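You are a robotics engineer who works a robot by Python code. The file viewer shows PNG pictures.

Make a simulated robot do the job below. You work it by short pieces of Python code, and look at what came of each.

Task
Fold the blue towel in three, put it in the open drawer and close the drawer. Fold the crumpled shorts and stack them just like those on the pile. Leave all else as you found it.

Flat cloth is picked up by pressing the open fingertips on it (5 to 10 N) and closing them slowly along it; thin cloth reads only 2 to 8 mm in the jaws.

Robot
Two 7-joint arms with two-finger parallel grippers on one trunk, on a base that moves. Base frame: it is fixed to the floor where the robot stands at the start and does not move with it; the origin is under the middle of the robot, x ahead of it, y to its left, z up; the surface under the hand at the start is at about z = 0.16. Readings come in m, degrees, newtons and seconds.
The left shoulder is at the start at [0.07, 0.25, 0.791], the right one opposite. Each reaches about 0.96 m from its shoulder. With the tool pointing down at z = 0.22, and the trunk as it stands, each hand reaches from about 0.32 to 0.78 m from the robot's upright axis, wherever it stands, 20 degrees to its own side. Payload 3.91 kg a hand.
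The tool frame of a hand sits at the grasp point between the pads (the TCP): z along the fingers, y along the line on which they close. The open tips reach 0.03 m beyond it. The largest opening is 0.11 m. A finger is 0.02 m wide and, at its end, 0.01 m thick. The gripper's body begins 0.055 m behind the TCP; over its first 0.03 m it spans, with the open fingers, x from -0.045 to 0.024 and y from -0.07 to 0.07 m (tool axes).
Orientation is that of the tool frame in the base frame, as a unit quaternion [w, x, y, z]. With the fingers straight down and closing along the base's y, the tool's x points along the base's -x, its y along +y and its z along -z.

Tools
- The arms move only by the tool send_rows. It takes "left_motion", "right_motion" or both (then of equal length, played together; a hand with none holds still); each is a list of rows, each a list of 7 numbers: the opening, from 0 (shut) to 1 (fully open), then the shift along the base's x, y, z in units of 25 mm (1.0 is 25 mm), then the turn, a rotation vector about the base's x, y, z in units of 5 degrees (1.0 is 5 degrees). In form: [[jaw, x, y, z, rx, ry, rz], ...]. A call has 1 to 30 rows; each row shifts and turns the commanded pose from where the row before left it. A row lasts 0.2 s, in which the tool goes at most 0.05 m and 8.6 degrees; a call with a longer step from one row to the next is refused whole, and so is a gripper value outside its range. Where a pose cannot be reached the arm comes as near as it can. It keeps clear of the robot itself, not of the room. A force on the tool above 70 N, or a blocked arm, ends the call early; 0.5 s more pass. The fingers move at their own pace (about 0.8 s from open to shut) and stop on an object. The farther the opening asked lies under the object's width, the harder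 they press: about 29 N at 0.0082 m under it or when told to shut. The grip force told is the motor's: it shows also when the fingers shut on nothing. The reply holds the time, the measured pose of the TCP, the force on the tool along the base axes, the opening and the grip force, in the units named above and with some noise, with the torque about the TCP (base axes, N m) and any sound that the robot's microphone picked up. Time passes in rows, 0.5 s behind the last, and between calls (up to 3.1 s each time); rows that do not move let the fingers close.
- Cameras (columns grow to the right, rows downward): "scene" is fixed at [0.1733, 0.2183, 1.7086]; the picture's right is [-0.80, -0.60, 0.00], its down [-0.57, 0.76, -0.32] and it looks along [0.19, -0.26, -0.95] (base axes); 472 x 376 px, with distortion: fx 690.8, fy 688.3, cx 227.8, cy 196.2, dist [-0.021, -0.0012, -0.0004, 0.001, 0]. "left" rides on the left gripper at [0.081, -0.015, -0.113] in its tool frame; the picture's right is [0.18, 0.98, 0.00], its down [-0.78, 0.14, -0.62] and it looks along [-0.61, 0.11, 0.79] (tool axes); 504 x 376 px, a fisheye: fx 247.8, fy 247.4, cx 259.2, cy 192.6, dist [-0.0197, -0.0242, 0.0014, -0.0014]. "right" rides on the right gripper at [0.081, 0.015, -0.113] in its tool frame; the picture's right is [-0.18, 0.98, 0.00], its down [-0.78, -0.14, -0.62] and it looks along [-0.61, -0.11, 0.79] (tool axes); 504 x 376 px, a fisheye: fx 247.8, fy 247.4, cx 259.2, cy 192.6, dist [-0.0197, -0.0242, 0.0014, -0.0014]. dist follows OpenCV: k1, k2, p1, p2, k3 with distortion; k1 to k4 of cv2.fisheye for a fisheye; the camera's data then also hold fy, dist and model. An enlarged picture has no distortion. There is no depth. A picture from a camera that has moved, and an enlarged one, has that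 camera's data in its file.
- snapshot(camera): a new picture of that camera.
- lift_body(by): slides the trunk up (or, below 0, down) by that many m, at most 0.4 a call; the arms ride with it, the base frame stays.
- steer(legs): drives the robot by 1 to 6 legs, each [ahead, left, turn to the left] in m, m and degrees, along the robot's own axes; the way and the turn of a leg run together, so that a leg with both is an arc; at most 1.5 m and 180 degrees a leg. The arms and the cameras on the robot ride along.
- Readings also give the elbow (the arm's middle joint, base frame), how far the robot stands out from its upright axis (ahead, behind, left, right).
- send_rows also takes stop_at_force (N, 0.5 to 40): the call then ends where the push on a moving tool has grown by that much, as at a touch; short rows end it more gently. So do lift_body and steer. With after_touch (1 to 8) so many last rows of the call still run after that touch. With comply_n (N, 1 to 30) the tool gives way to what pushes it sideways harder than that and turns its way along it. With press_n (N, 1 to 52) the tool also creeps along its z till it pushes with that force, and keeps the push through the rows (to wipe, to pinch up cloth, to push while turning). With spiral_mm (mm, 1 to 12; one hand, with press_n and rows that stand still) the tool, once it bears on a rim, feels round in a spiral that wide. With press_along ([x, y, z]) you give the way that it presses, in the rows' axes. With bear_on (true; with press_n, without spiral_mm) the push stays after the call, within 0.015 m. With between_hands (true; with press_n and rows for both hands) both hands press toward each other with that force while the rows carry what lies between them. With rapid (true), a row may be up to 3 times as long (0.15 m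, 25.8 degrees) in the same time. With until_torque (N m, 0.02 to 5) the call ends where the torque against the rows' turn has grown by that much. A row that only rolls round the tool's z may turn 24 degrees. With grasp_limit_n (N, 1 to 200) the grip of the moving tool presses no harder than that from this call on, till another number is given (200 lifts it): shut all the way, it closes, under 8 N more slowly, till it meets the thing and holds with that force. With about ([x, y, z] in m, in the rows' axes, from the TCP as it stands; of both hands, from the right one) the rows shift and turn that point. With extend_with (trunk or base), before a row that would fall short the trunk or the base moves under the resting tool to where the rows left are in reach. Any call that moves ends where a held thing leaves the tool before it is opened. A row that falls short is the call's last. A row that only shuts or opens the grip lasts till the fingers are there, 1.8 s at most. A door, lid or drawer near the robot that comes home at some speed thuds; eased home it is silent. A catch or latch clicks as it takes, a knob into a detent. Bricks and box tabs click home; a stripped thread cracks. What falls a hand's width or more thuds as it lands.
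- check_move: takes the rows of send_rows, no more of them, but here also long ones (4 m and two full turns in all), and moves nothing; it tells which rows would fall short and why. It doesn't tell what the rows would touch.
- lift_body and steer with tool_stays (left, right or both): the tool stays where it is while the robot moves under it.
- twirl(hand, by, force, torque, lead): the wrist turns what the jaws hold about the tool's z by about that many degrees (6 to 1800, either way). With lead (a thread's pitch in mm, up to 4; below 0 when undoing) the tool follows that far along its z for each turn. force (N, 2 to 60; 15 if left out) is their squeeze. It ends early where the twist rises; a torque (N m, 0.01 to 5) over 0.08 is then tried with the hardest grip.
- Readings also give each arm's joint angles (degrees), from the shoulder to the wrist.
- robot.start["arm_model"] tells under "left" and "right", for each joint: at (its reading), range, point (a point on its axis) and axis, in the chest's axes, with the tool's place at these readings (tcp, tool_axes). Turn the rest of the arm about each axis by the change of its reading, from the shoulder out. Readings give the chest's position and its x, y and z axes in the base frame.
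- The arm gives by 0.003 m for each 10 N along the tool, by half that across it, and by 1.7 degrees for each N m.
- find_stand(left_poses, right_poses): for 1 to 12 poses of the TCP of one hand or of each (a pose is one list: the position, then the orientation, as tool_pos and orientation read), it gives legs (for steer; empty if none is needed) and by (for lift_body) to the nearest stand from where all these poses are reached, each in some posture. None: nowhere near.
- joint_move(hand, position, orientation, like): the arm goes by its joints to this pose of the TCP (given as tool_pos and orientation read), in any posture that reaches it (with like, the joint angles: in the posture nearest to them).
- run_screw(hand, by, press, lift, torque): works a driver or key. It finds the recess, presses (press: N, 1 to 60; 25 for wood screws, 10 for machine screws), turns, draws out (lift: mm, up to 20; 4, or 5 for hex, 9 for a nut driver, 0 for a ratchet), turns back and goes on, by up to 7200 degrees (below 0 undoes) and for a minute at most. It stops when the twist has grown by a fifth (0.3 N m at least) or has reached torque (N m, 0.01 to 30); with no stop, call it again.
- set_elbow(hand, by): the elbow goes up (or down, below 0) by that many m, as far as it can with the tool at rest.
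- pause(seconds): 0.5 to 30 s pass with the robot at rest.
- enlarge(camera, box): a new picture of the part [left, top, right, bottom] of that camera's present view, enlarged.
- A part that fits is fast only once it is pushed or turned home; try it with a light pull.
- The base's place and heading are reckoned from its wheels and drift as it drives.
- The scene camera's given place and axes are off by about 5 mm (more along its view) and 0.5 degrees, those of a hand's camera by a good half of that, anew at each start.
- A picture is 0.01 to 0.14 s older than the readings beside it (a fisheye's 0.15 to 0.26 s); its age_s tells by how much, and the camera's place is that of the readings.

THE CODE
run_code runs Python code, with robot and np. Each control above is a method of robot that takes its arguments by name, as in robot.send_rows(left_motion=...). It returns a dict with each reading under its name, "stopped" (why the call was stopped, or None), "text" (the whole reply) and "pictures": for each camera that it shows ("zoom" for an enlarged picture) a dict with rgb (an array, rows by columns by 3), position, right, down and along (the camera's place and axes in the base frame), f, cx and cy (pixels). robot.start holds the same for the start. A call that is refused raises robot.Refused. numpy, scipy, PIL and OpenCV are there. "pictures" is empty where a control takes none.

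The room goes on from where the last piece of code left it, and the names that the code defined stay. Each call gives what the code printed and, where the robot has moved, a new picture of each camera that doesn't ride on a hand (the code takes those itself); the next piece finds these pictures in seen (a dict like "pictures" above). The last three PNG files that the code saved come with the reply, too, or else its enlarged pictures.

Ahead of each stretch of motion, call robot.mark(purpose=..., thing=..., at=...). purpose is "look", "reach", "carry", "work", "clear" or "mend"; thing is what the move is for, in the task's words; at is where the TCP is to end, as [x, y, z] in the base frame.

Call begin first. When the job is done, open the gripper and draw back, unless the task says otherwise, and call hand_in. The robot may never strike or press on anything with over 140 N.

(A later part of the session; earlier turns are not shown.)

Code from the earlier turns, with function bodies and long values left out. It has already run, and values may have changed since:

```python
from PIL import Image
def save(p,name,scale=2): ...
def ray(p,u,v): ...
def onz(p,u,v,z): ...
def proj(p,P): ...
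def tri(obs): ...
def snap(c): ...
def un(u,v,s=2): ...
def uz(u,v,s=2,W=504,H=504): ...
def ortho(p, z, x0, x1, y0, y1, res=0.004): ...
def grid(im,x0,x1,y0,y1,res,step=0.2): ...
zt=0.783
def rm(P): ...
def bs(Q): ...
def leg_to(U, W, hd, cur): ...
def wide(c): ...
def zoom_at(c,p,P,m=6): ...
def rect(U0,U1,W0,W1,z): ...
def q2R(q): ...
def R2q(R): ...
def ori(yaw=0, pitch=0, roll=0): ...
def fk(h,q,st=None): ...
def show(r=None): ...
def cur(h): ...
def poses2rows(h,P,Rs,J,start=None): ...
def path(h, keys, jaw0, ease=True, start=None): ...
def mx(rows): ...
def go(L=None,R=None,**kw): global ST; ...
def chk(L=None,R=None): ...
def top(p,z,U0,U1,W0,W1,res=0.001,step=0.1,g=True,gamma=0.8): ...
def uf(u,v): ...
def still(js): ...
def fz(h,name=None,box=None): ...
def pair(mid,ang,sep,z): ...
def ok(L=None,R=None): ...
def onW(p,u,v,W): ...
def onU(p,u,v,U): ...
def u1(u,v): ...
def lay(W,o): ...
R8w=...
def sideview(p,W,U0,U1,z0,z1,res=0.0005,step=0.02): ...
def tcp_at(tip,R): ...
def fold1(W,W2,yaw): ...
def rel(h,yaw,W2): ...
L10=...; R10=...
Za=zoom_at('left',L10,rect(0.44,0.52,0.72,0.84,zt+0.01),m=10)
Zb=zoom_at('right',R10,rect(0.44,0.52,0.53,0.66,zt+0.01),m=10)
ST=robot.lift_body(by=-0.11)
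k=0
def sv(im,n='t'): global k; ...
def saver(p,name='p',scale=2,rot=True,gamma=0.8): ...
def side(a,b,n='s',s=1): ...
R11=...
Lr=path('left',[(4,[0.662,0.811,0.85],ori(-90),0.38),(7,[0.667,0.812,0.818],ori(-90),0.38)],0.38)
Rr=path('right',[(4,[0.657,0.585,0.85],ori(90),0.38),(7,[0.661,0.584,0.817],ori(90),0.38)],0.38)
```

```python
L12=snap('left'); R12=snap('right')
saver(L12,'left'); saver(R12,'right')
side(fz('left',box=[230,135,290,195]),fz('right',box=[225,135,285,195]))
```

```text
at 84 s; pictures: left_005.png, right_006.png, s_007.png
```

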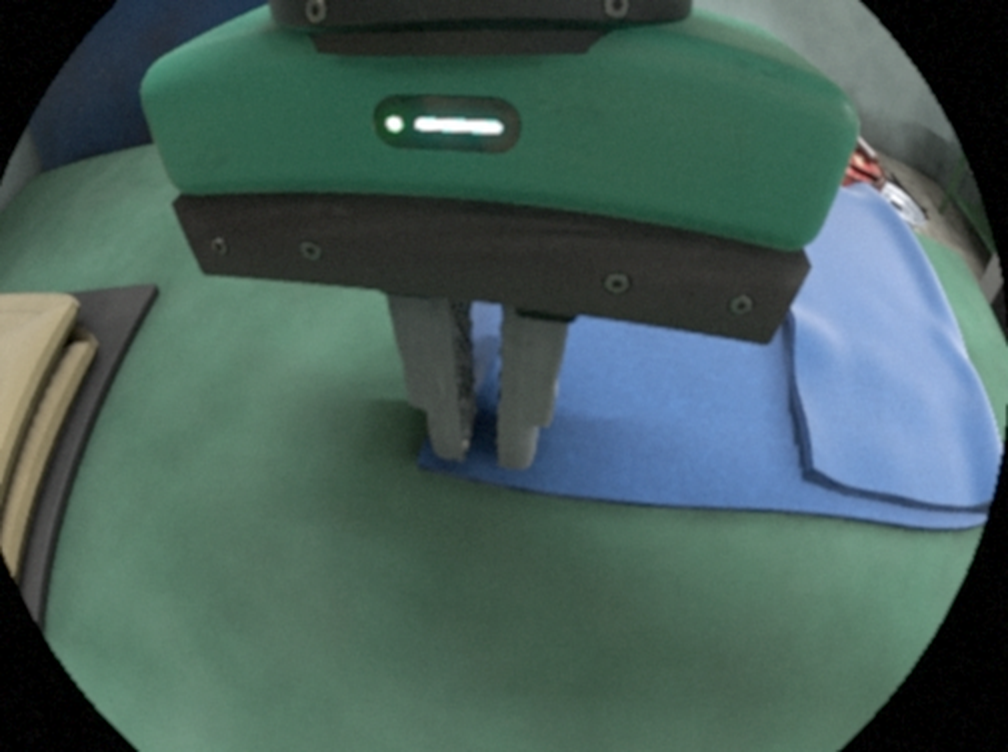

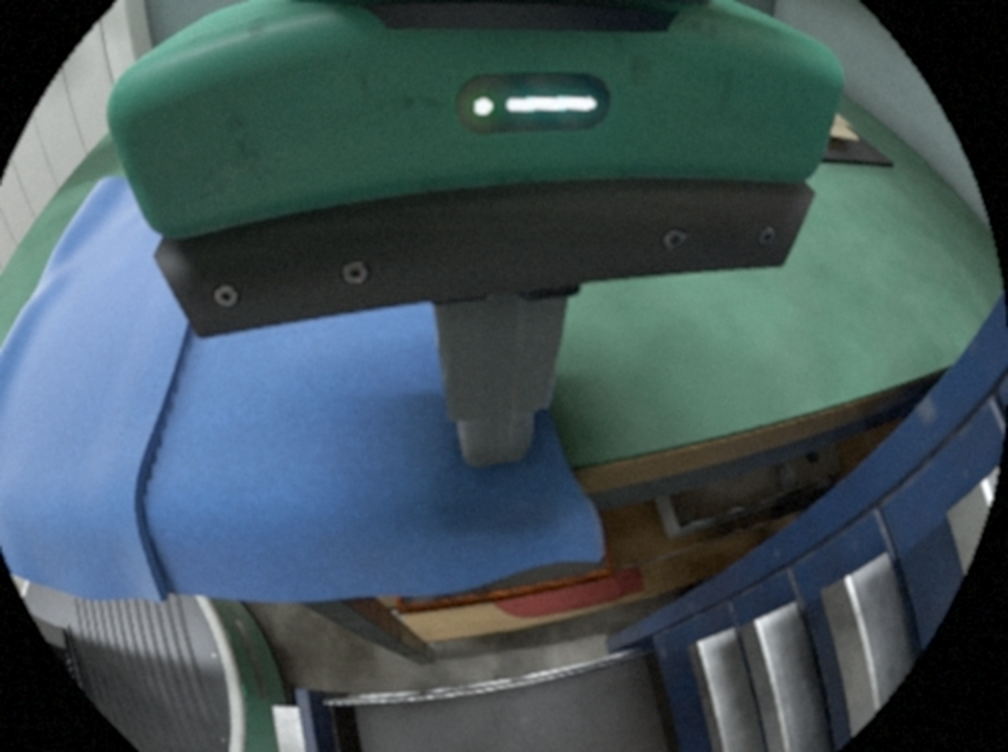

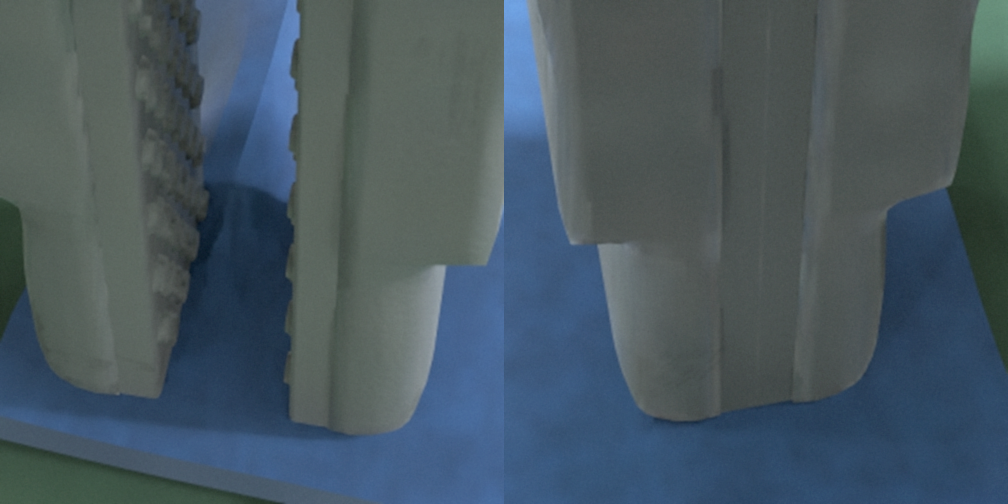

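```python
x,e=tri([(R10,*uf(586,612)),(R11,*uf(675,578)),(R12,*uf(604,558)),(R8w,*uz(731,566))]); print('far right corner',rm(x),e)
x,e=tri([(R11,*uf(368,643)),(R12,*uf(165,598))]); print('flap right corner',rm(x),e)
print(rm(onz(R12,*uf(580,467),zt)),rm(onz(R12,*uf(800,420),zt)))
o0=ori(0,0,65)
keys=[(3,[0.661,0.575,0.86],ori(85,0,5),0.3),(10,tcp_at([0.668,0.50,0.85],ori(35,0,40)),ori(35,0,40),0.8),(16,tcp_at([0.668,0.50,0.80],o0),o0,0.8),(21,tcp_at([0.668,0.562,0.788],o0),o0,0.8)]
Rr=path('right',keys,0); chk(R=Rr)
def fold2R():
    ks=[(3,(0.66,0.56,0.812),20),(7,(0.615,0.558,0.865),52),(11,(0.545,0.556,0.885),85),(15,(0.475,0.556,0.868),118),(19,(0.425,0.556,0.83),150),(23,(0.406,0.558,0.80),178)]
    return [(n,tcp_at(t,ori(y,0,65)),ori(y,0,65),0) for n,t,y in ks]
allk=[(i+1,kk[1],kk[2],0) for i,kk in enumerate(keys+fold2R())]
chk(R=path('right',allk,0,ease=False))
```

```text
far right corner [0.6942 0.543  0.7545] [0.0038, 0.0011, 0.0027, 0.002]
flap right corner [0.5301 0.5392 0.7642] [0.0004, 0.0004]
[0.6876 0.5657 0.783 ] [0.7825 0.5638 0.783 ]
R 21 (0.0217, 8.63)
every row is in reach
R 10 (0.0954, 60.38)
every row is in reach
at 84 s; pictures: scene
```

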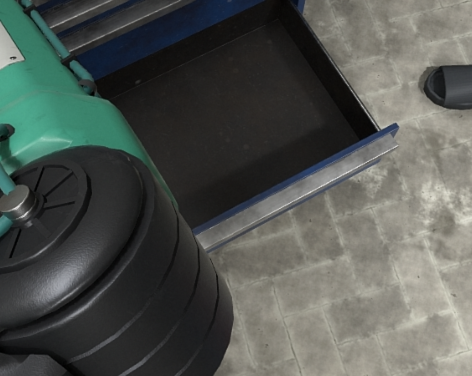

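```python
robot.mark(purpose="mend",thing="blue towel",at=list(bs([0.67,0.53,0.80])))
o0=ori(0,0,70)
keys=[(3,[0.661,0.575,0.86],ori(80,0,8),0.3),(10,tcp_at([0.67,0.51,0.85],ori(35,0,42)),ori(35,0,42),0.9),(16,tcp_at([0.67,0.505,0.80],o0),o0,1.0),(21,tcp_at([0.671,0.574,0.786],o0),o0,1.0)]
Rr=path('right',keys,0)
if ok(R=Rr):
    go(R=Rr); R13=snap('right'); saver(R13,'right'); side(fz('left'),fz('right',box=[150,90,370,230]))
```

```text
R 21 (0.0217, 7.98)
every row is in reach
t 88.3 stopped None base [0.0211 0.5039] 15.2 chest z 1.3717
  left pos [0.6665 0.8119 0.8163] z [-0.  0. -1.] x [-0.01  1.    0.  ] F [-3.   1.   8.1] open 0.0096 grip 27.1 elbow [0.33 0.89 1.16] q [56.7, 8.7, -79.4, 38.7, 64.7, -67.9, -72.9]
  right pos [0.6711 0.5457 0.7932] z [-0.    0.94 -0.34] x [-1. -0.  0.] F [-1.  -0.5  1.9] open 0.1095 grip 0.1 elbow [0.39 0.22 1.05] q [31.2, 19.3, -45.4, 42.9, 124.9, -55.4, -22.0]
  > right joints allow a turn about the tool's z of: [200.0, -150.0]
at 88 s; pictures: scene, right_008.png, s_009.png
```

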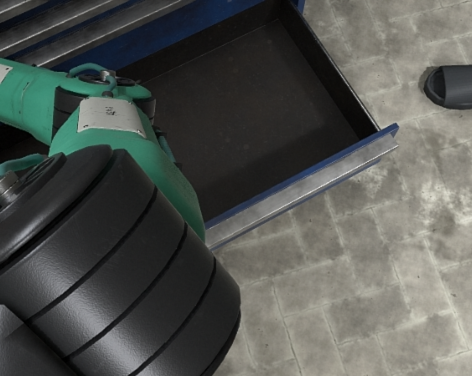

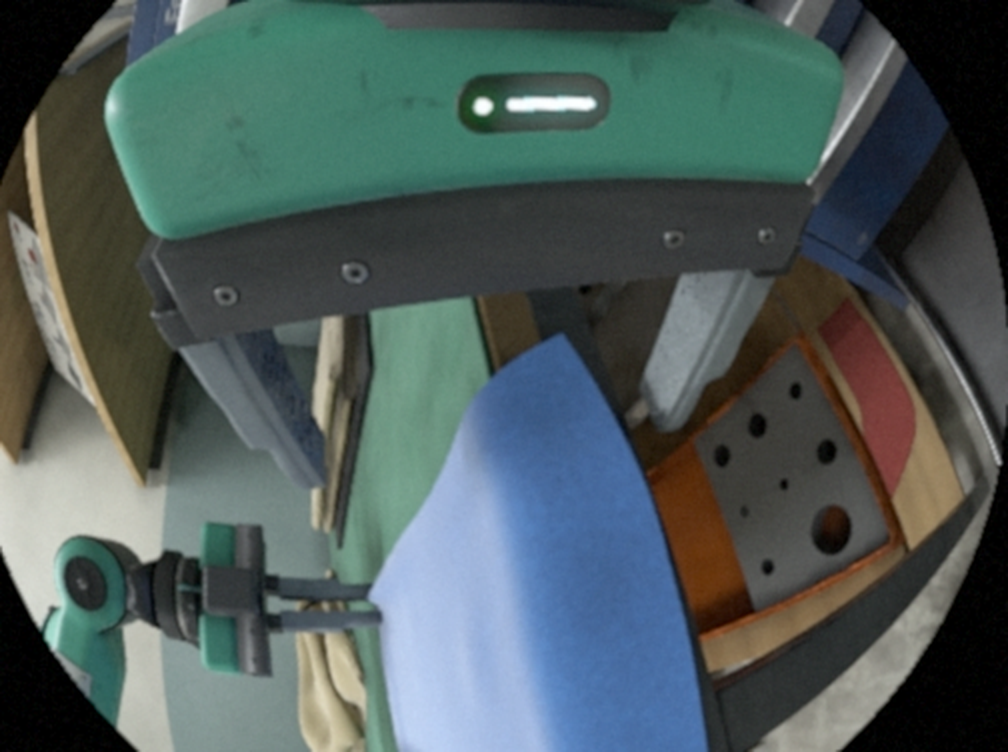

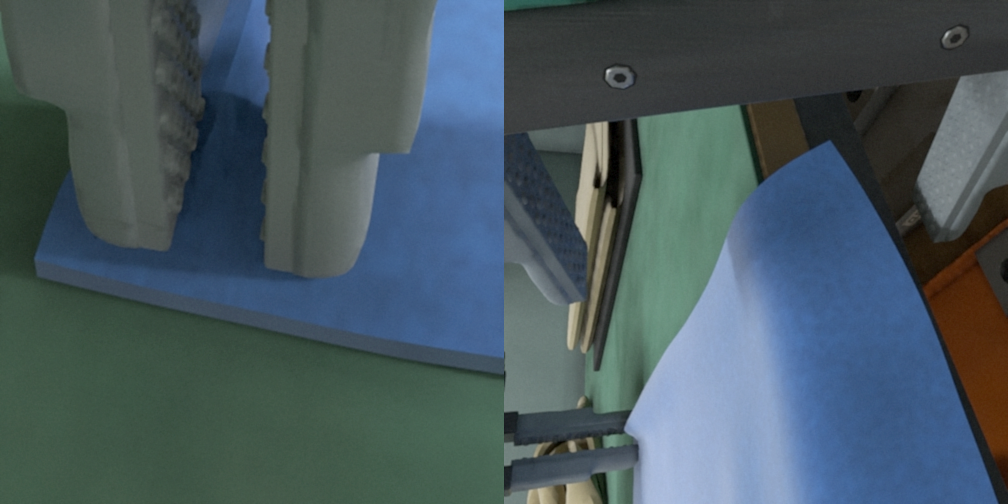

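```python
x,e=tri([(R10,*uf(586,612)),(R12,*uf(604,558)),(R13,*uf(562,335))]); print('far right corner',rm(x),e)
go(R=path('right',[(7,tcp_at([0.672,0.559,0.789],o0),o0,0),(9,tcp_at([0.672,0.559,0.789],o0),o0,0)],1.0,ease=False))
a=fz('right')
robot.mark(purpose="work",thing="blue towel",at=list(bs([0.43,0.69,0.835])))
if ST['right_opening']>0.001:
    o=ori(20,0,70)
    Rr=path('right',[(4,tcp_at([0.664,0.559,0.815],o),o,0)],0)
    Lr=path('left',[(4,[0.660,0.811,0.845],ori(-90),0)],0)
    go(Lr,Rr)
    side(fz('left'),fz('right')); R14=snap('right'); saver(R14,'right')
```

```text
far right corner [0.6915 0.5421 0.7637] [0.0033, 0.0039, 0.0006]
t 90.8 stopped None base [0.0211 0.504 ] 15.2 chest z 1.3716
  left pos [0.6665 0.8118 0.8164] z [-0.  0. -1.] x [-0.01  1.    0.  ] F [-2.9  1.   7.8] open 0.0096 grip 27.3 elbow [0.33 0.89 1.16] q [56.7, 8.7, -79.4, 38.7, 64.7, -67.9, -72.9]
  right pos [0.6723 0.5308 0.7992] z [-0.    0.94 -0.34] x [-1. -0.  0.] F [-1.  -0.7  1.5] open 0.003 grip 29.0 elbow [0.38 0.21 1.05] q [30.6, 21.2, -45.0, 44.9, 124.8, -56.0, -20.9]
  > right joints allow a turn about the tool's z of: [200.0, -150.0]
t 92.7 stopped None base [0.0211 0.5039] 15.2 chest z 1.3711
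  left pos [0.6598 0.8115 0.8413] z [ 0. -0. -1.] x [ 0.  1. -0.] F [-0.5 -0.2  0. ] open 0.0089 grip 25.4 elbow [0.32 0.92 1.16] q [57.4, 13.1, -79.3, 48.2, 63.9, -70.8, -68.9]
  right pos [0.6647 0.5312 0.8253] z [ 0.    0.94 -0.34] x [-0.94 -0.11 -0.32] F [-0.8 -0.8  1.6] open 0.003 grip 28.7 elbow [0.37 0.18 1.05] q [28.2, 24.9, -44.6, 55.1, 122.4, -52.6, -34.6]
  > left joints allow a turn about the tool's z of: [100.0, -250.0]
  > right joints allow a turn about the tool's z of: [220.0, -140.0]
at 93 s; pictures: scene, s_010.png, right_011.png
```

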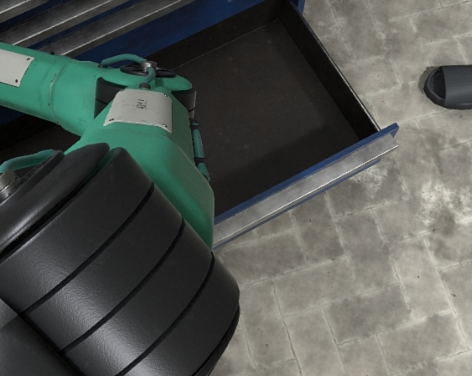

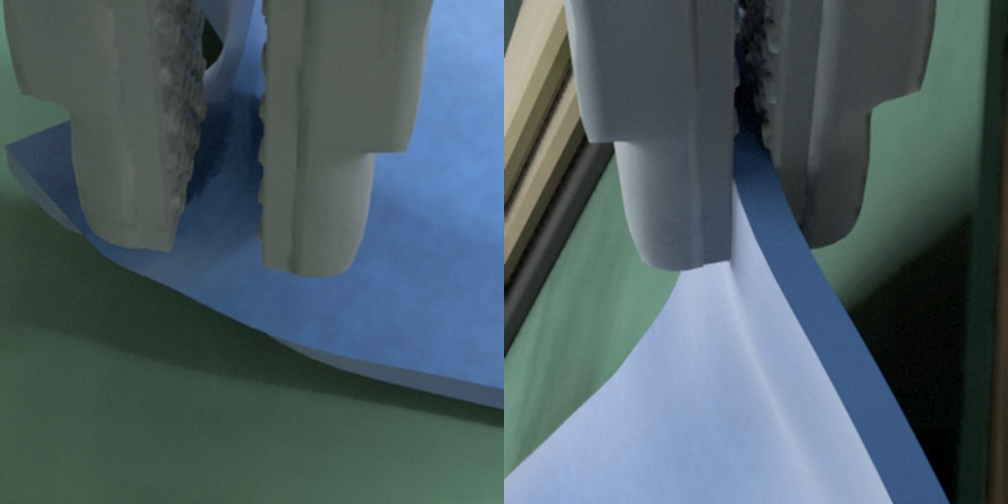

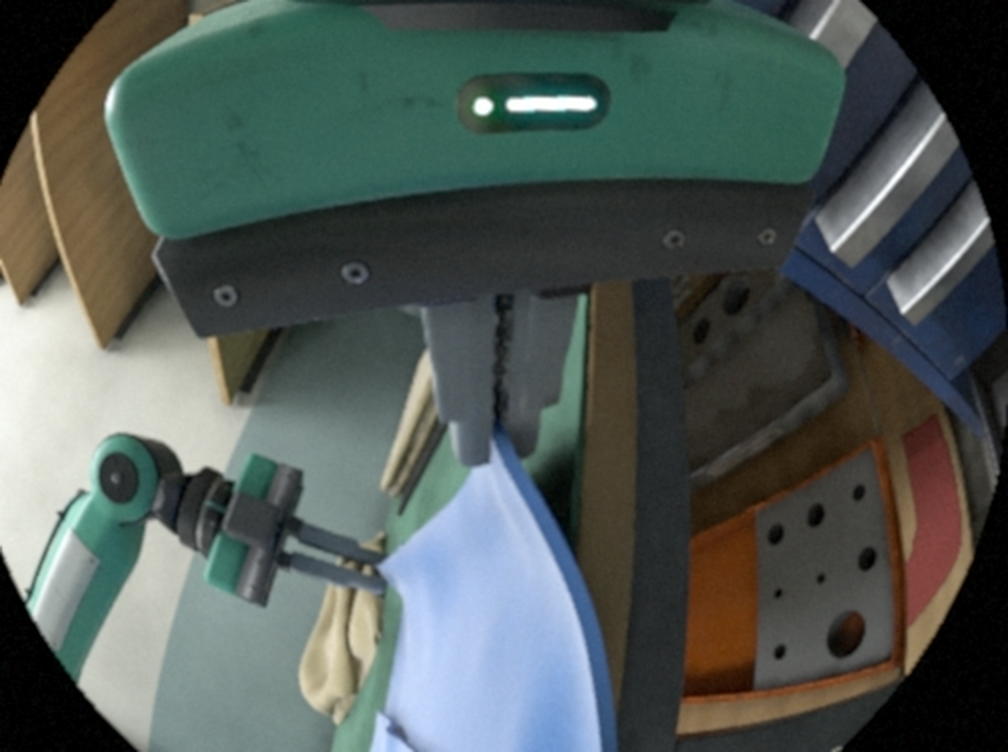

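```python
ksR=[(5,(0.617,0.553,0.866),55),(10,(0.545,0.549,0.888),92),(15,(0.472,0.549,0.868),130),(19,(0.425,0.549,0.832),160),(22,(0.407,0.549,0.805),178)]
Rr=path('right',[(n,tcp_at(t,ori(y,0,70)),ori(y,0,70),0) for n,t,y in ksR],0)
ksL=[(5,(0.618,0.811,0.862),-3),(10,(0.552,0.811,0.884),-8),(15,(0.486,0.811,0.864),-13),(19,(0.448,0.811,0.832),-17),(22,(0.434,0.811,0.808),-18)]
Lr=path('left',[(n,tcp_at(t,ori(-90,p)),ori(-90,p),0) for n,t,p in ksL],0)
if ok(Lr,Rr):
    go(Lr,Rr)
    L15=snap('left'); R15=snap('right'); saver(L15,'left'); saver(R15,'right')
    sv(top(L15,zt+0.012,0.34,0.60,0.62,0.87,res=0.0004,step=0.02))
```

```text
L 22 (0.0175, 1.0)
R 22 (0.0184, 7.6)
right hand would fall short: row 21, 22 (row 21: joint 7 at its end (1 is at the shoulder); short by 0.005 m and 2.0 degrees; another posture of the arm reaches the last pose; with extend_with the robot looks for a place from which the rows are in reach)
at 93 s; pictures: scene
```

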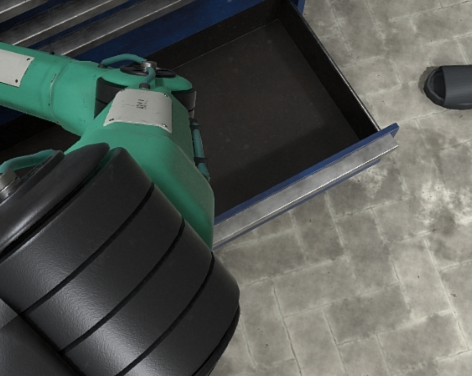

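```python
ksR=[(5,(0.617,0.553,0.866),55),(10,(0.545,0.549,0.888),90),(15,(0.472,0.549,0.868),125),(19,(0.425,0.549,0.832),148),(22,(0.407,0.549,0.806),158)]
Rr=path('right',[(n,tcp_at(t,ori(y,0,70)),ori(y,0,70),0) for n,t,y in ksR],0)
if ok(Lr,Rr):
    go(Lr,Rr)
    L15=snap('left'); R15=snap('right'); saver(L15,'left'); saver(R15,'right')
    sv(top(L15,zt+0.012,0.34,0.60,0.62,0.87,res=0.0004,step=0.02))
```

```text
L 22 (0.0175, 1.0)
R 22 (0.0184, 7.04)
every row is in reach
t 95.9 stopped stopped in row 15 (left hand): the held thing left the tool; the commanded pose is now the measured one base [0.0211 0.504 ] 15.2 chest z 1.371
  left pos [0.4901 0.8107 0.8998] z [ 0.21  0.   -0.98] x [0. 1. 0.] F [-0.2 -0.4  0.2] open 0.0004 grip 0.1 elbow [0.19 1.07 1.17] q [49.8, 40.5, -81.7, 102.3, 46.6, -71.0, -39.8]
  right pos [0.4846 0.5208 0.8839] z [ 0.    0.94 -0.34] x [ 0.47 -0.3  -0.83] F [-0.7 -1.   1.6] open 0.003 grip 29.3 elbow [0.24 0.07 1.04] q [3.0, 35.9, -36.8, 97.6, 103.0, -39.3, -112.0]
  > left joints allow a turn about the tool's z of: [160.0, -270.0]
  > right joints allow a turn about the tool's z of: [320.0, -60.0]
  > stopped in row 15 (left hand): the held thing left the tool; the commanded pose is now the measured one
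at 96 s; pictures: scene, left_012.png, right_013.png, t_014.png
```

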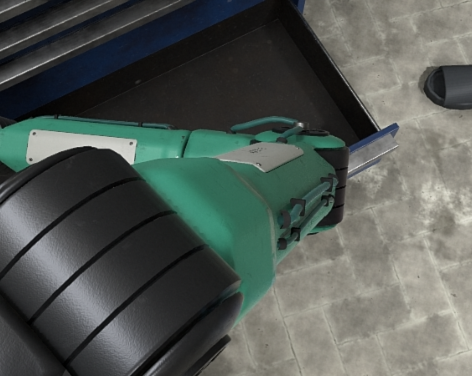

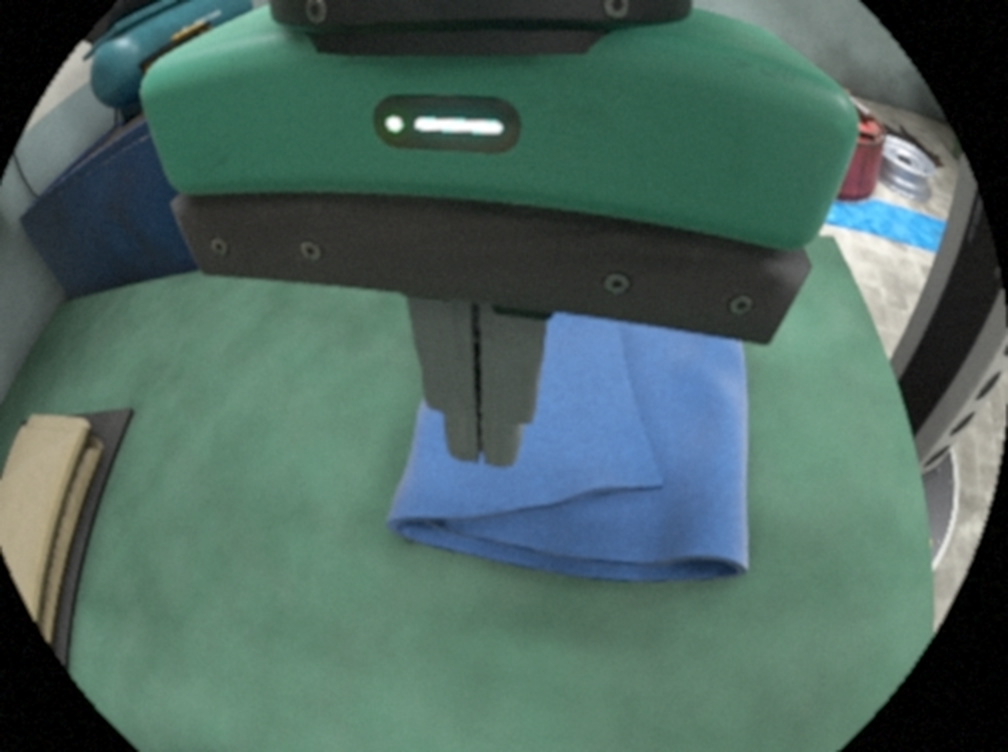

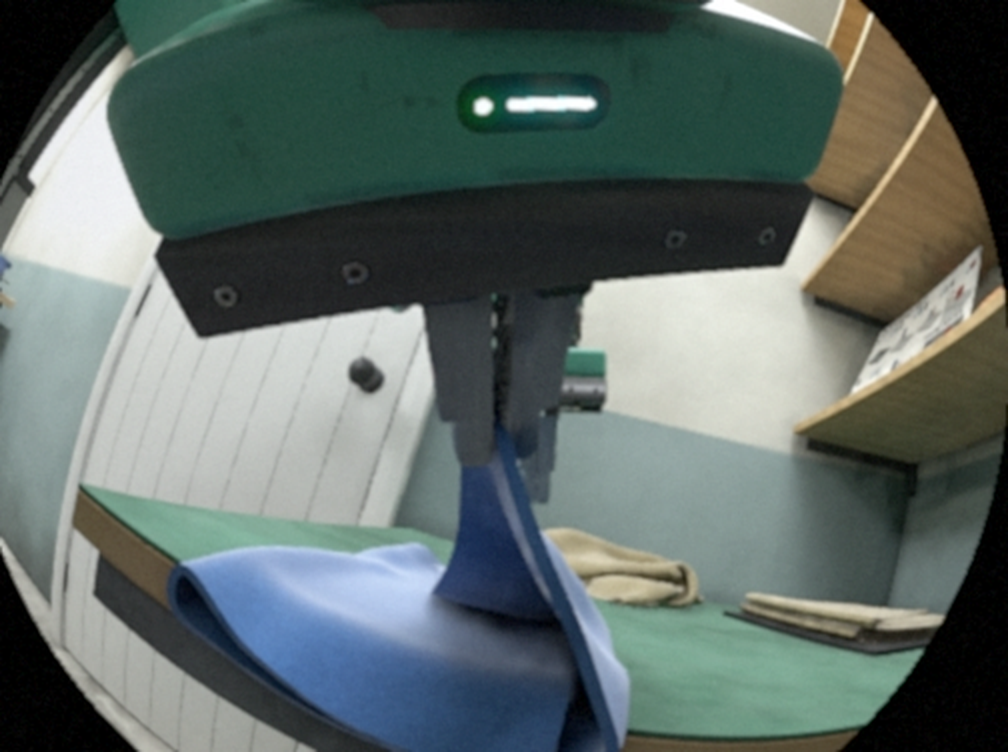

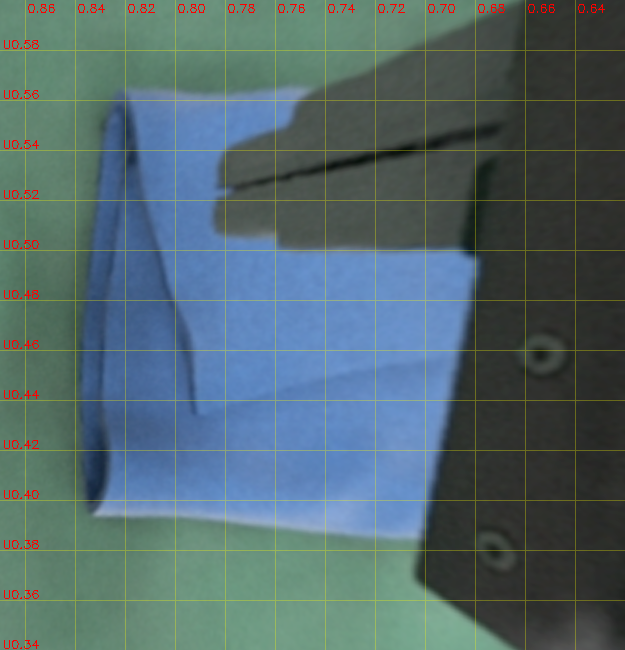

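```python
for W in (0.535,0.545,0.555): print(onW(R15,*uf(170,590),W))
R15w=wide('right'); saver(R15w,'rw')
robot.mark(purpose="work",thing="blue towel",at=list(bs([0.415,0.52,0.816])))
ksR=[(4,(0.44,0.553,0.842),143),(8,(0.414,0.553,0.808),158)]
Rr=path('right',[(n,tcp_at(t,ori(y,0,70)),ori(y,0,70),0) for n,t,y in ksR],0)
if ok(R=Rr):
    go(R=Rr)
    L16=snap('left'); R16=snap('right'); saver(L16,'left'); saver(R16,'right')
    sv(top(L16,zt+0.012,0.34,0.60,0.62,0.87,res=0.0004,step=0.02))
```

```text
[0.3891 0.535  0.7767]
[0.3809 0.545  0.7718]
[0.3727 0.555  0.7669]
R 8 (0.0181, 6.22)
every row is in reach
t 98.2 stopped None base [0.0211 0.504 ] 15.2 chest z 1.371
  left pos [0.4905 0.8109 0.8994] z [ 0.21  0.   -0.98] x [-0.  1.  0.] F [-0.1 -0.3  0.3] open 0.0004 grip 0.0 elbow [0.19 1.07 1.17] q [49.9, 40.5, -81.7, 102.3, 46.7, -71.0, -39.9]
  right pos [0.4147 0.5248 0.8183] z [-0.    0.94 -0.35] x [ 0.93 -0.13 -0.35] F [-0.7 -0.9  1.5] open 0.003 grip 29.1 elbow [0.17 0.1  1.02] q [-7.1, 29.3, -33.2, 93.9, 100.9, -40.1, -162.9]
  > right joints allow a turn about the tool's z of: [360.0, -10.0]
at 98 s; pictures: scene, left_016.png, right_017.png, t_018.png
```

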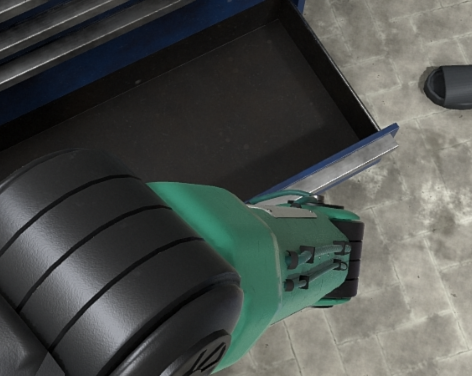

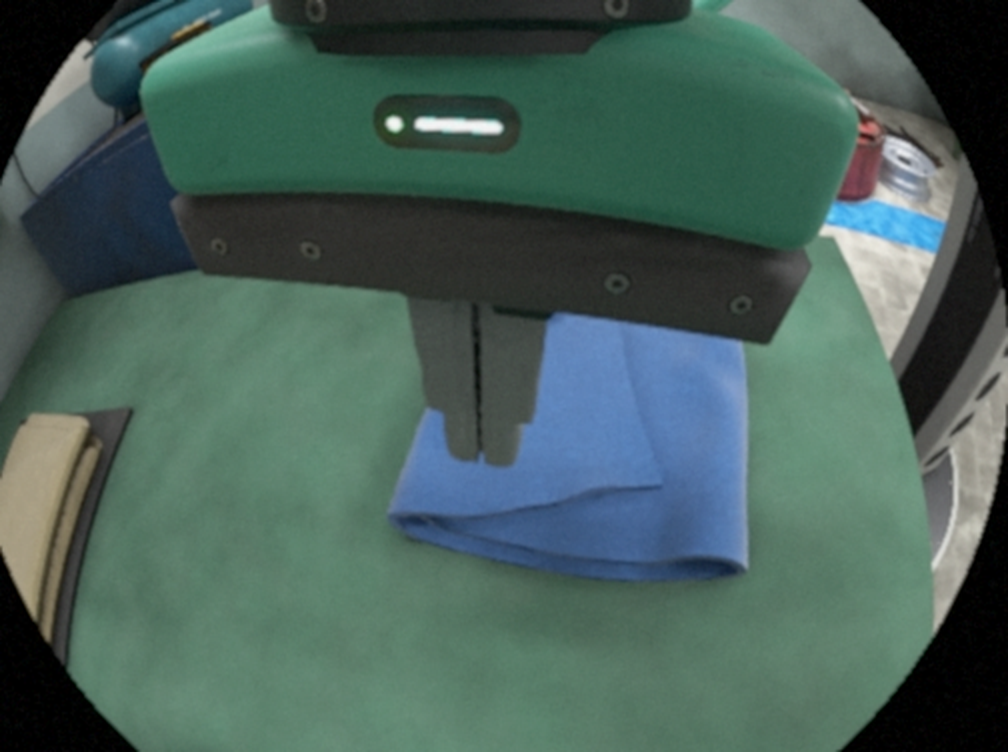

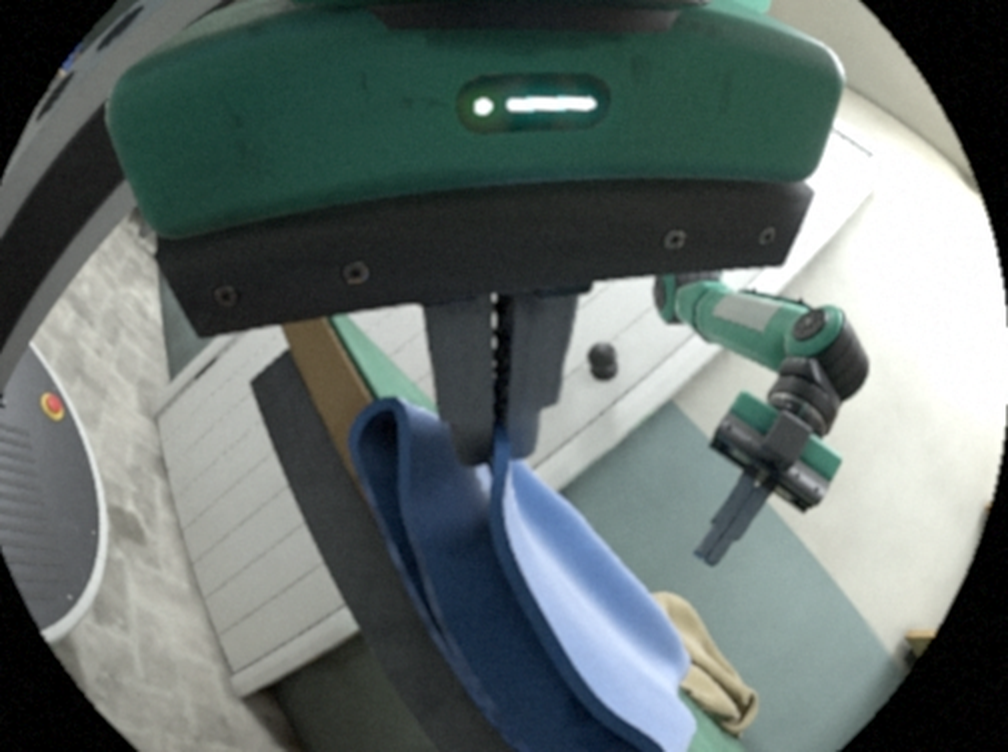

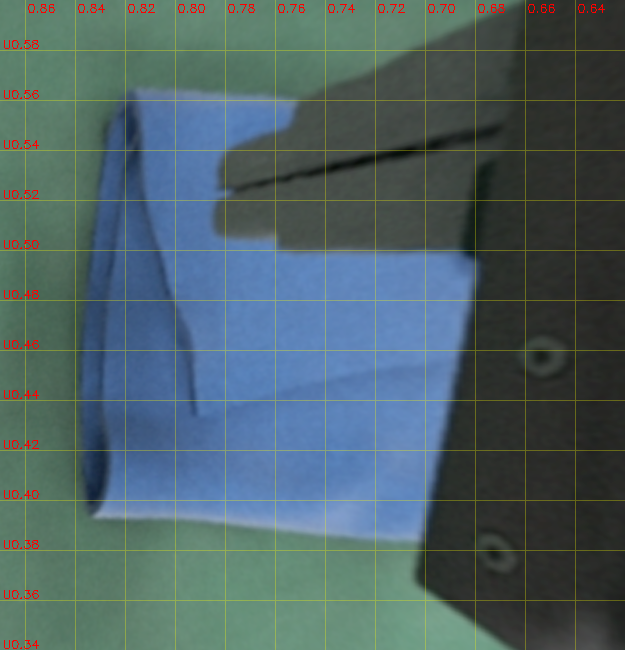

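```python
robot.mark(purpose="look",thing="blue towel",at=list(bs([0.47,0.77,0.99])))
Lr=path('left',[(6,[0.47,0.77,0.99],ori(-90,0),0.5)],0)
if ok(L=Lr):
    go(L=Lr); L17=snap('left')
    Za=zoom_at('left',L17,rect(0.37,0.58,0.53,0.84,zt+0.01),m=4); saver(Za,'z')
    sv(top(Za,zt+0.012,0.34,0.60,0.5,0.87,res=0.0004,step=0.02))
```

```text
L 6 (0.0244, 2.01)
every row is in reach
t 99.7 stopped None base [0.0211 0.504 ] 15.2 chest z 1.371
  left pos [0.4705 0.7696 0.9897] z [ 0.  0. -1.] x [-0.  1.  0.] F [-0.3 -0.   0.1] open 0.0555 grip 0.1 elbow [0.23 1.05 1.19] q [56.9, 37.0, -78.3, 108.3, 62.1, -89.5, -36.5]
  right pos [0.415  0.5246 0.8185] z [-0.    0.94 -0.35] x [ 0.93 -0.12 -0.35] F [-0.6 -0.8  1.7] open 0.003 grip 28.9 elbow [0.17 0.1  1.02] q [-7.1, 29.4, -33.2, 93.9, 100.9, -40.1, -162.8]
  > left joints allow a turn about the tool's z of: [140.0, -230.0]
at 100 s; pictures: scene, z_019.png, t_020.png
```

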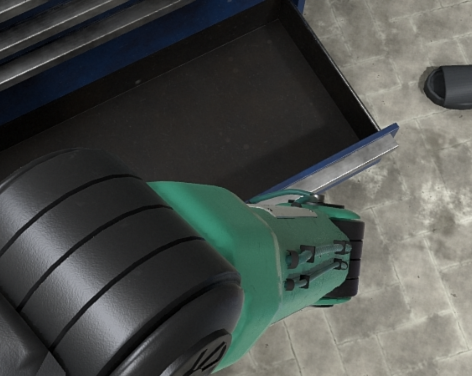

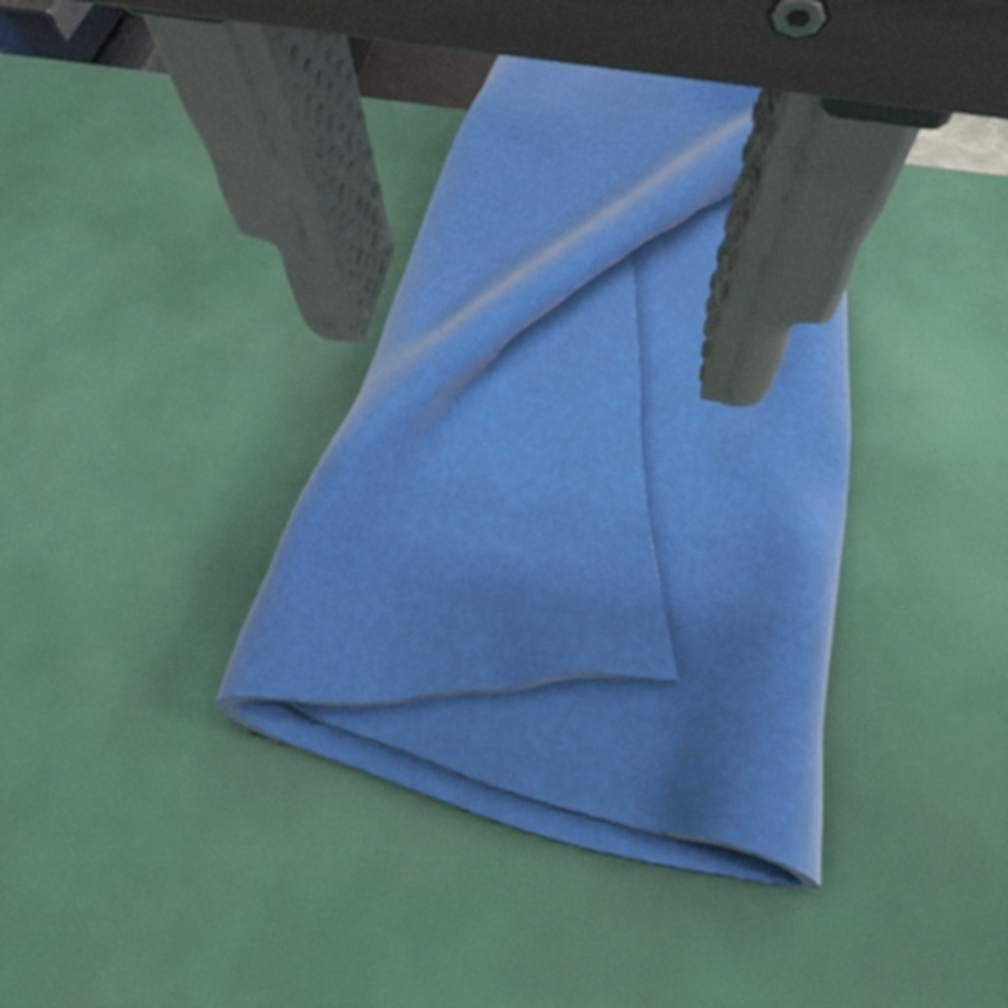

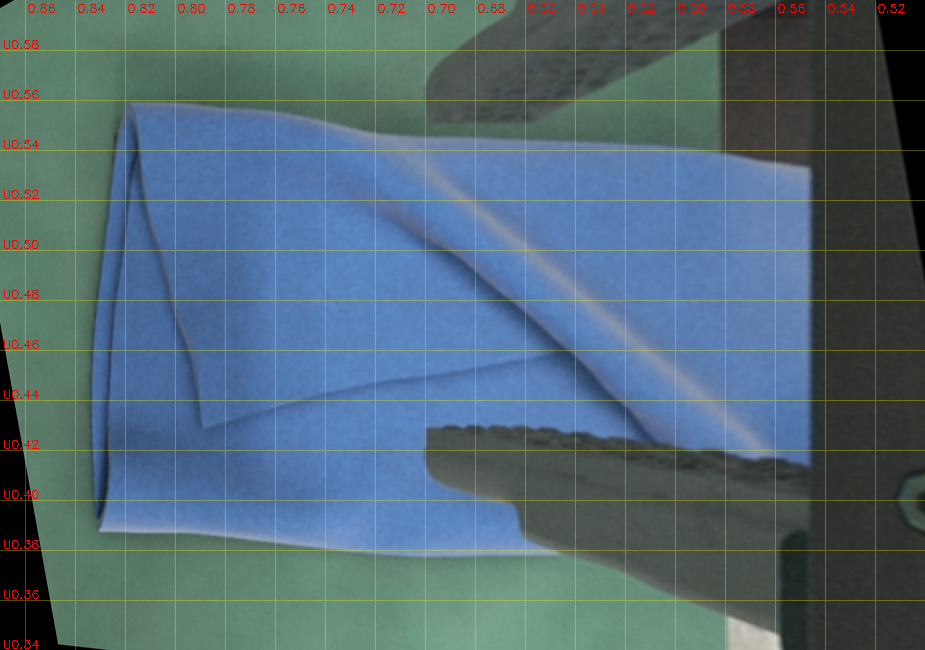

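```python
robot.mark(purpose="mend",thing="blue towel",at=list(bs([0.445,0.777,0.825])))
o=ori(-90,-6)
Lr=path('left',[(7,tcp_at([0.445,0.777,0.83],o),o,0.38),(11,tcp_at([0.445,0.777,0.798],o),o,0.38)],0.5)
if ok(L=Lr):
    go(L=Lr); a=fz('left',box=[200,110,320,200])
    js=[0.38]*3+list(np.linspace(0.38,0,8)[1:])+[0]
    rows=still(js); d=bs([0.017/6,0,0])/0.025
    for i in range(3,9): rows[i][1:4]=[float(x) for x in d]
    go(L=rows,press_n=4)
    side(a,fz('left',box=[200,110,320,200]))
```

```text
L 11 (0.0258, 0.84)
every row is in reach
t 102.1 stopped None base [0.0211 0.504 ] 15.2 chest z 1.371
  left pos [0.4414 0.7769 0.828 ] z [ 0.11 -0.01 -0.99] x [-0.    1.   -0.01] F [-0.6 -0.2  0.4] open 0.0414 grip 0.0 elbow [0.19 1.04 1.13] q [44.1, 36.9, -85.3, 98.9, 44.4, -69.7, -37.2]
  right pos [0.4148 0.5248 0.8186] z [-0.    0.94 -0.35] x [ 0.93 -0.12 -0.35] F [-0.8 -1.   1.6] open 0.003 grip 28.8 elbow [0.18 0.1  1.02] q [-7.1, 29.3, -33.2, 93.9, 100.9, -40.2, -162.8]
  > left joints allow a turn about the tool's z of: [170.0, -270.0]
t 109.3 stopped None base [0.0211 0.504 ] 15.2 chest z 1.371
  left pos [0.4598 0.7765 0.8216] z [ 0.11  0.   -0.99] x [-0.  1.  0.] F [-2.9 -0.1  3.5] open 0.0059 grip 3.5 elbow [0.2  1.03 1.13] q [44.8, 34.7, -85.0, 95.0, 45.4, -69.3, -39.0]
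  right pos [0.4145 0.5247 0.8187] z [-0.    0.94 -0.35] x [ 0.93 -0.12 -0.35] F [-0.8 -0.6  1.8] open 0.003 grip 28.3 elbow [0.18 0.1  1.02] q [-7.1, 29.3, -33.2, 93.8, 100.9, -40.2, -162.8]
  > left joints allow a turn about the tool's z of: [160.0, -270.0]
at 109 s; pictures: scene, s_021.png
```

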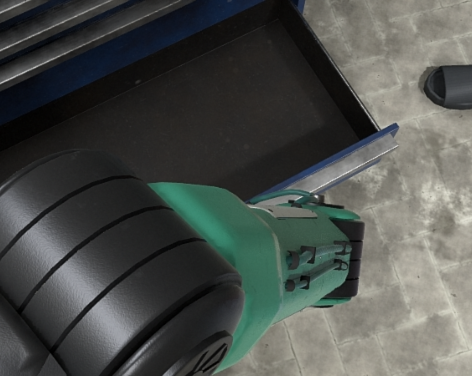

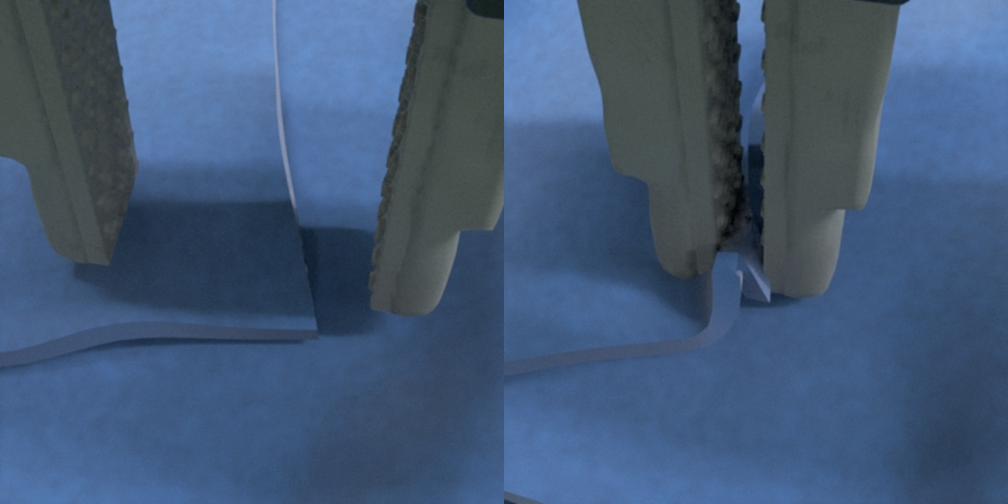

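```python
o2=ori(-90,5)
Lr=path('left',[(3,tcp_at([0.462,0.781,0.815],o),o,0),(9,tcp_at([0.449,0.815,0.815],o2),o2,0),(12,tcp_at([0.447,0.814,0.803],o2),o2,0)],0)
oR=ori(158,0,70)
Rr=path('right',[(3,tcp_at([0.414,0.551,0.812],oR),oR,0),(9,tcp_at([0.412,0.546,0.812],oR),oR,0),(12,tcp_at([0.411,0.547,0.805],oR),oR,0)],0)
if ok(Lr,Rr):
    go(Lr,Rr); L18=snap('left'); R18=snap('right'); saver(L18,'left'); saver(R18,'right')
    sv(top(L18,zt+0.012,0.34,0.60,0.68,0.87,res=0.0004,step=0.02))
```

```text
L 12 (0.0113, 1.83)
R 12 (0.0034, 0.13)
every row is in reach
t 112.0 stopped None base [0.0211 0.504 ] 15.2 chest z 1.3711
  left pos [0.4495 0.8128 0.8333] z [-0.09 -0.01 -1.  ] x [ 0.    1.   -0.01] F [-1.4 -4.9  3.4] open 0.0033 grip 29.6 elbow [0.2  1.04 1.15] q [47.2, 36.6, -83.5, 91.8, 58.5, -75.6, -47.6]
  right pos [0.4111 0.521  0.8147] z [ 0.    0.94 -0.34] x [ 0.93 -0.13 -0.35] F [0.3 4.8 1.7] open 0.003 grip 29.3 elbow [0.17 0.1  1.02] q [-8.2, 28.9, -32.3, 93.4, 102.1, -40.5, -164.8]
  > left joints allow a turn about the tool's z of: [130.0, -270.0]
  > right joints allow a turn about the tool's z of: [360.0, -10.0]
at 112 s; pictures: scene, left_022.png, right_023.png, t_024.png
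```

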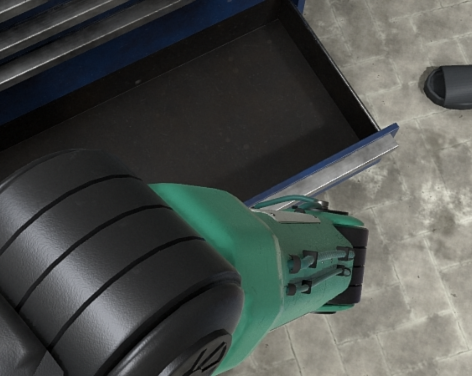

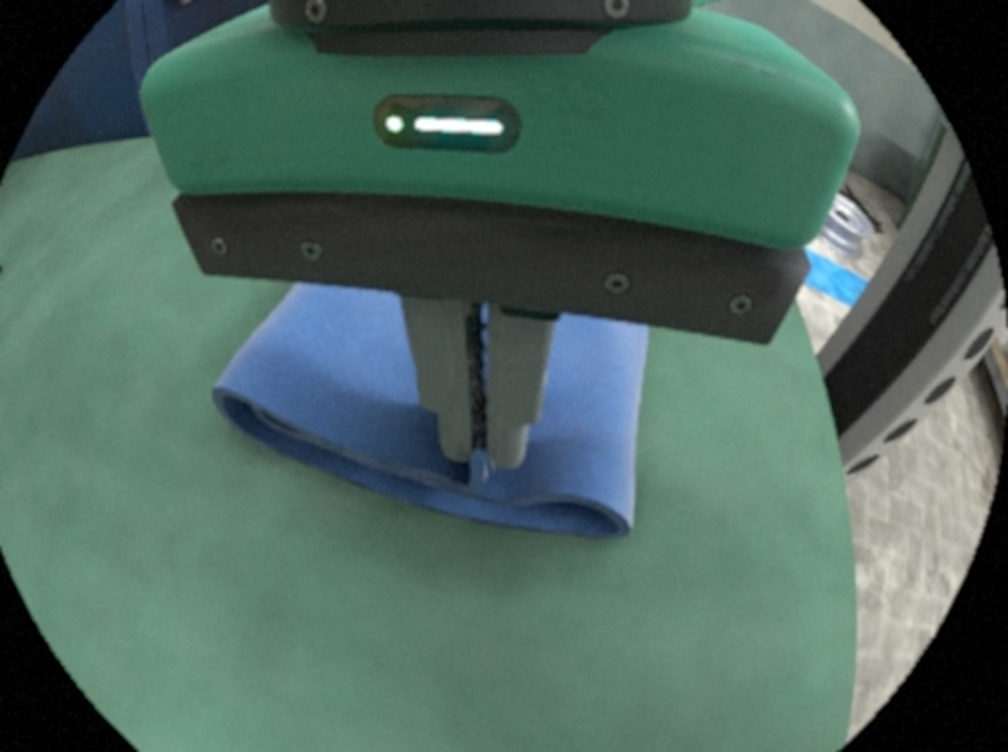

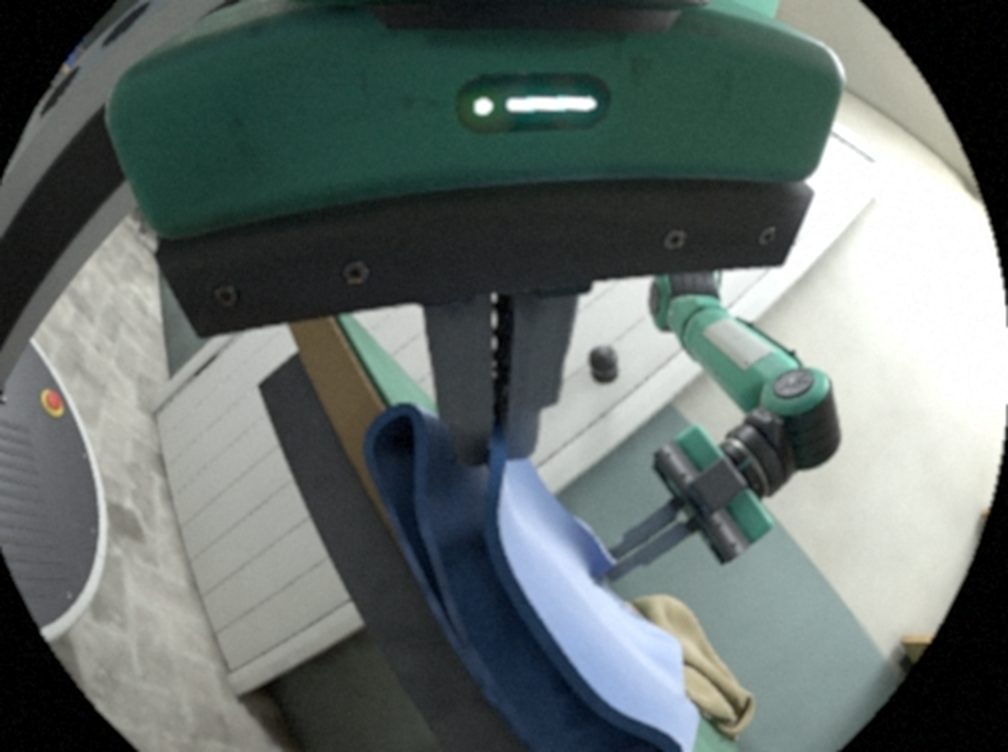

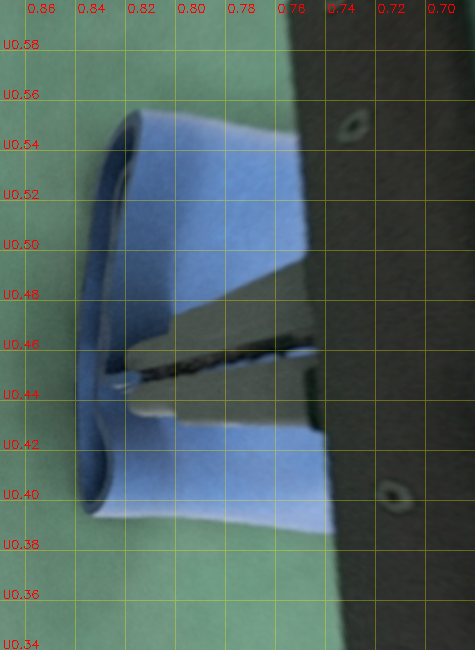

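```python
robot.mark(purpose="clear",thing="blue towel",at=list(bs([0.45,0.77,1.0])))
o3=ori(-90,10)
Lr=path('left',[(2,tcp_at([0.446,0.811,0.802],o2),o2,0),(6,tcp_at([0.428,0.811,0.803],o3),o3,0.35),(11,tcp_at([0.392,0.811,0.803],o3),o3,0.35),(14,tcp_at([0.385,0.808,0.85],o3),o3,0.35),(22,[0.45,0.77,1.0],ori(-90),0.8),(28,[0.45,0.77,1.0],ori(-90),0.8)],0)
o0=ori(0,0,75)
Rr=path('right',[(2,tcp_at([0.411,0.551,0.803],oR),oR,0),(5,tcp_at([0.411,0.550,0.803],oR),oR,0.15),(8,tcp_at([0.412,0.505,0.81],oR),oR,0.15),(18,tcp_at([0.44,0.47,0.81],ori(79,0,72)),ori(79,0,72),0.6),(28,tcp_at([0.462,0.49,0.795],o0),o0,1.0)],0)
if ok(Lr,Rr):
    go(Lr,Rr); L19=snap('left'); R19=snap('right')
    Za=zoom_at('left',L19,rect(0.37,0.58,0.53,0.84,zt+0.01),m=4); saver(Za,'z'); saver(R19,'right')
    sv(top(Za,zt+0.012,0.34,0.60,0.5,0.87,res=0.0004,step=0.02))
```

```text
L 28 (0.0233, 1.25)
R 28 (0.0204, 7.9)
every row is in reach
t 118.0 stopped None base [0.0211 0.504 ] 15.2 chest z 1.3709
  left pos [0.4506 0.7717 0.9981] z [ 0.    0.01 -1.  ] x [0.   1.   0.01] F [-0.2  0.   0.1] open 0.0877 grip 0.0 elbow [0.22 1.06 1.2 ] q [56.7, 38.9, -78.4, 112.3, 62.2, -90.6, -34.6]
  right pos [0.4629 0.458  0.8029] z [-0.01  0.97 -0.26] x [-1.   -0.01  0.01] F [-1.  -1.4  1.7] open 0.1099 grip 0.0 elbow [0.26 0.05 1.06] q [5.3, 41.7, -50.1, 83.0, 142.3, -40.3, -32.8]
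  > left joints allow a turn about the tool's z of: [140.0, -220.0]
  > right joints allow a turn about the tool's z of: [220.0, -150.0]
at 118 s; pictures: scene, z_025.png, right_026.png, t_027.png
```

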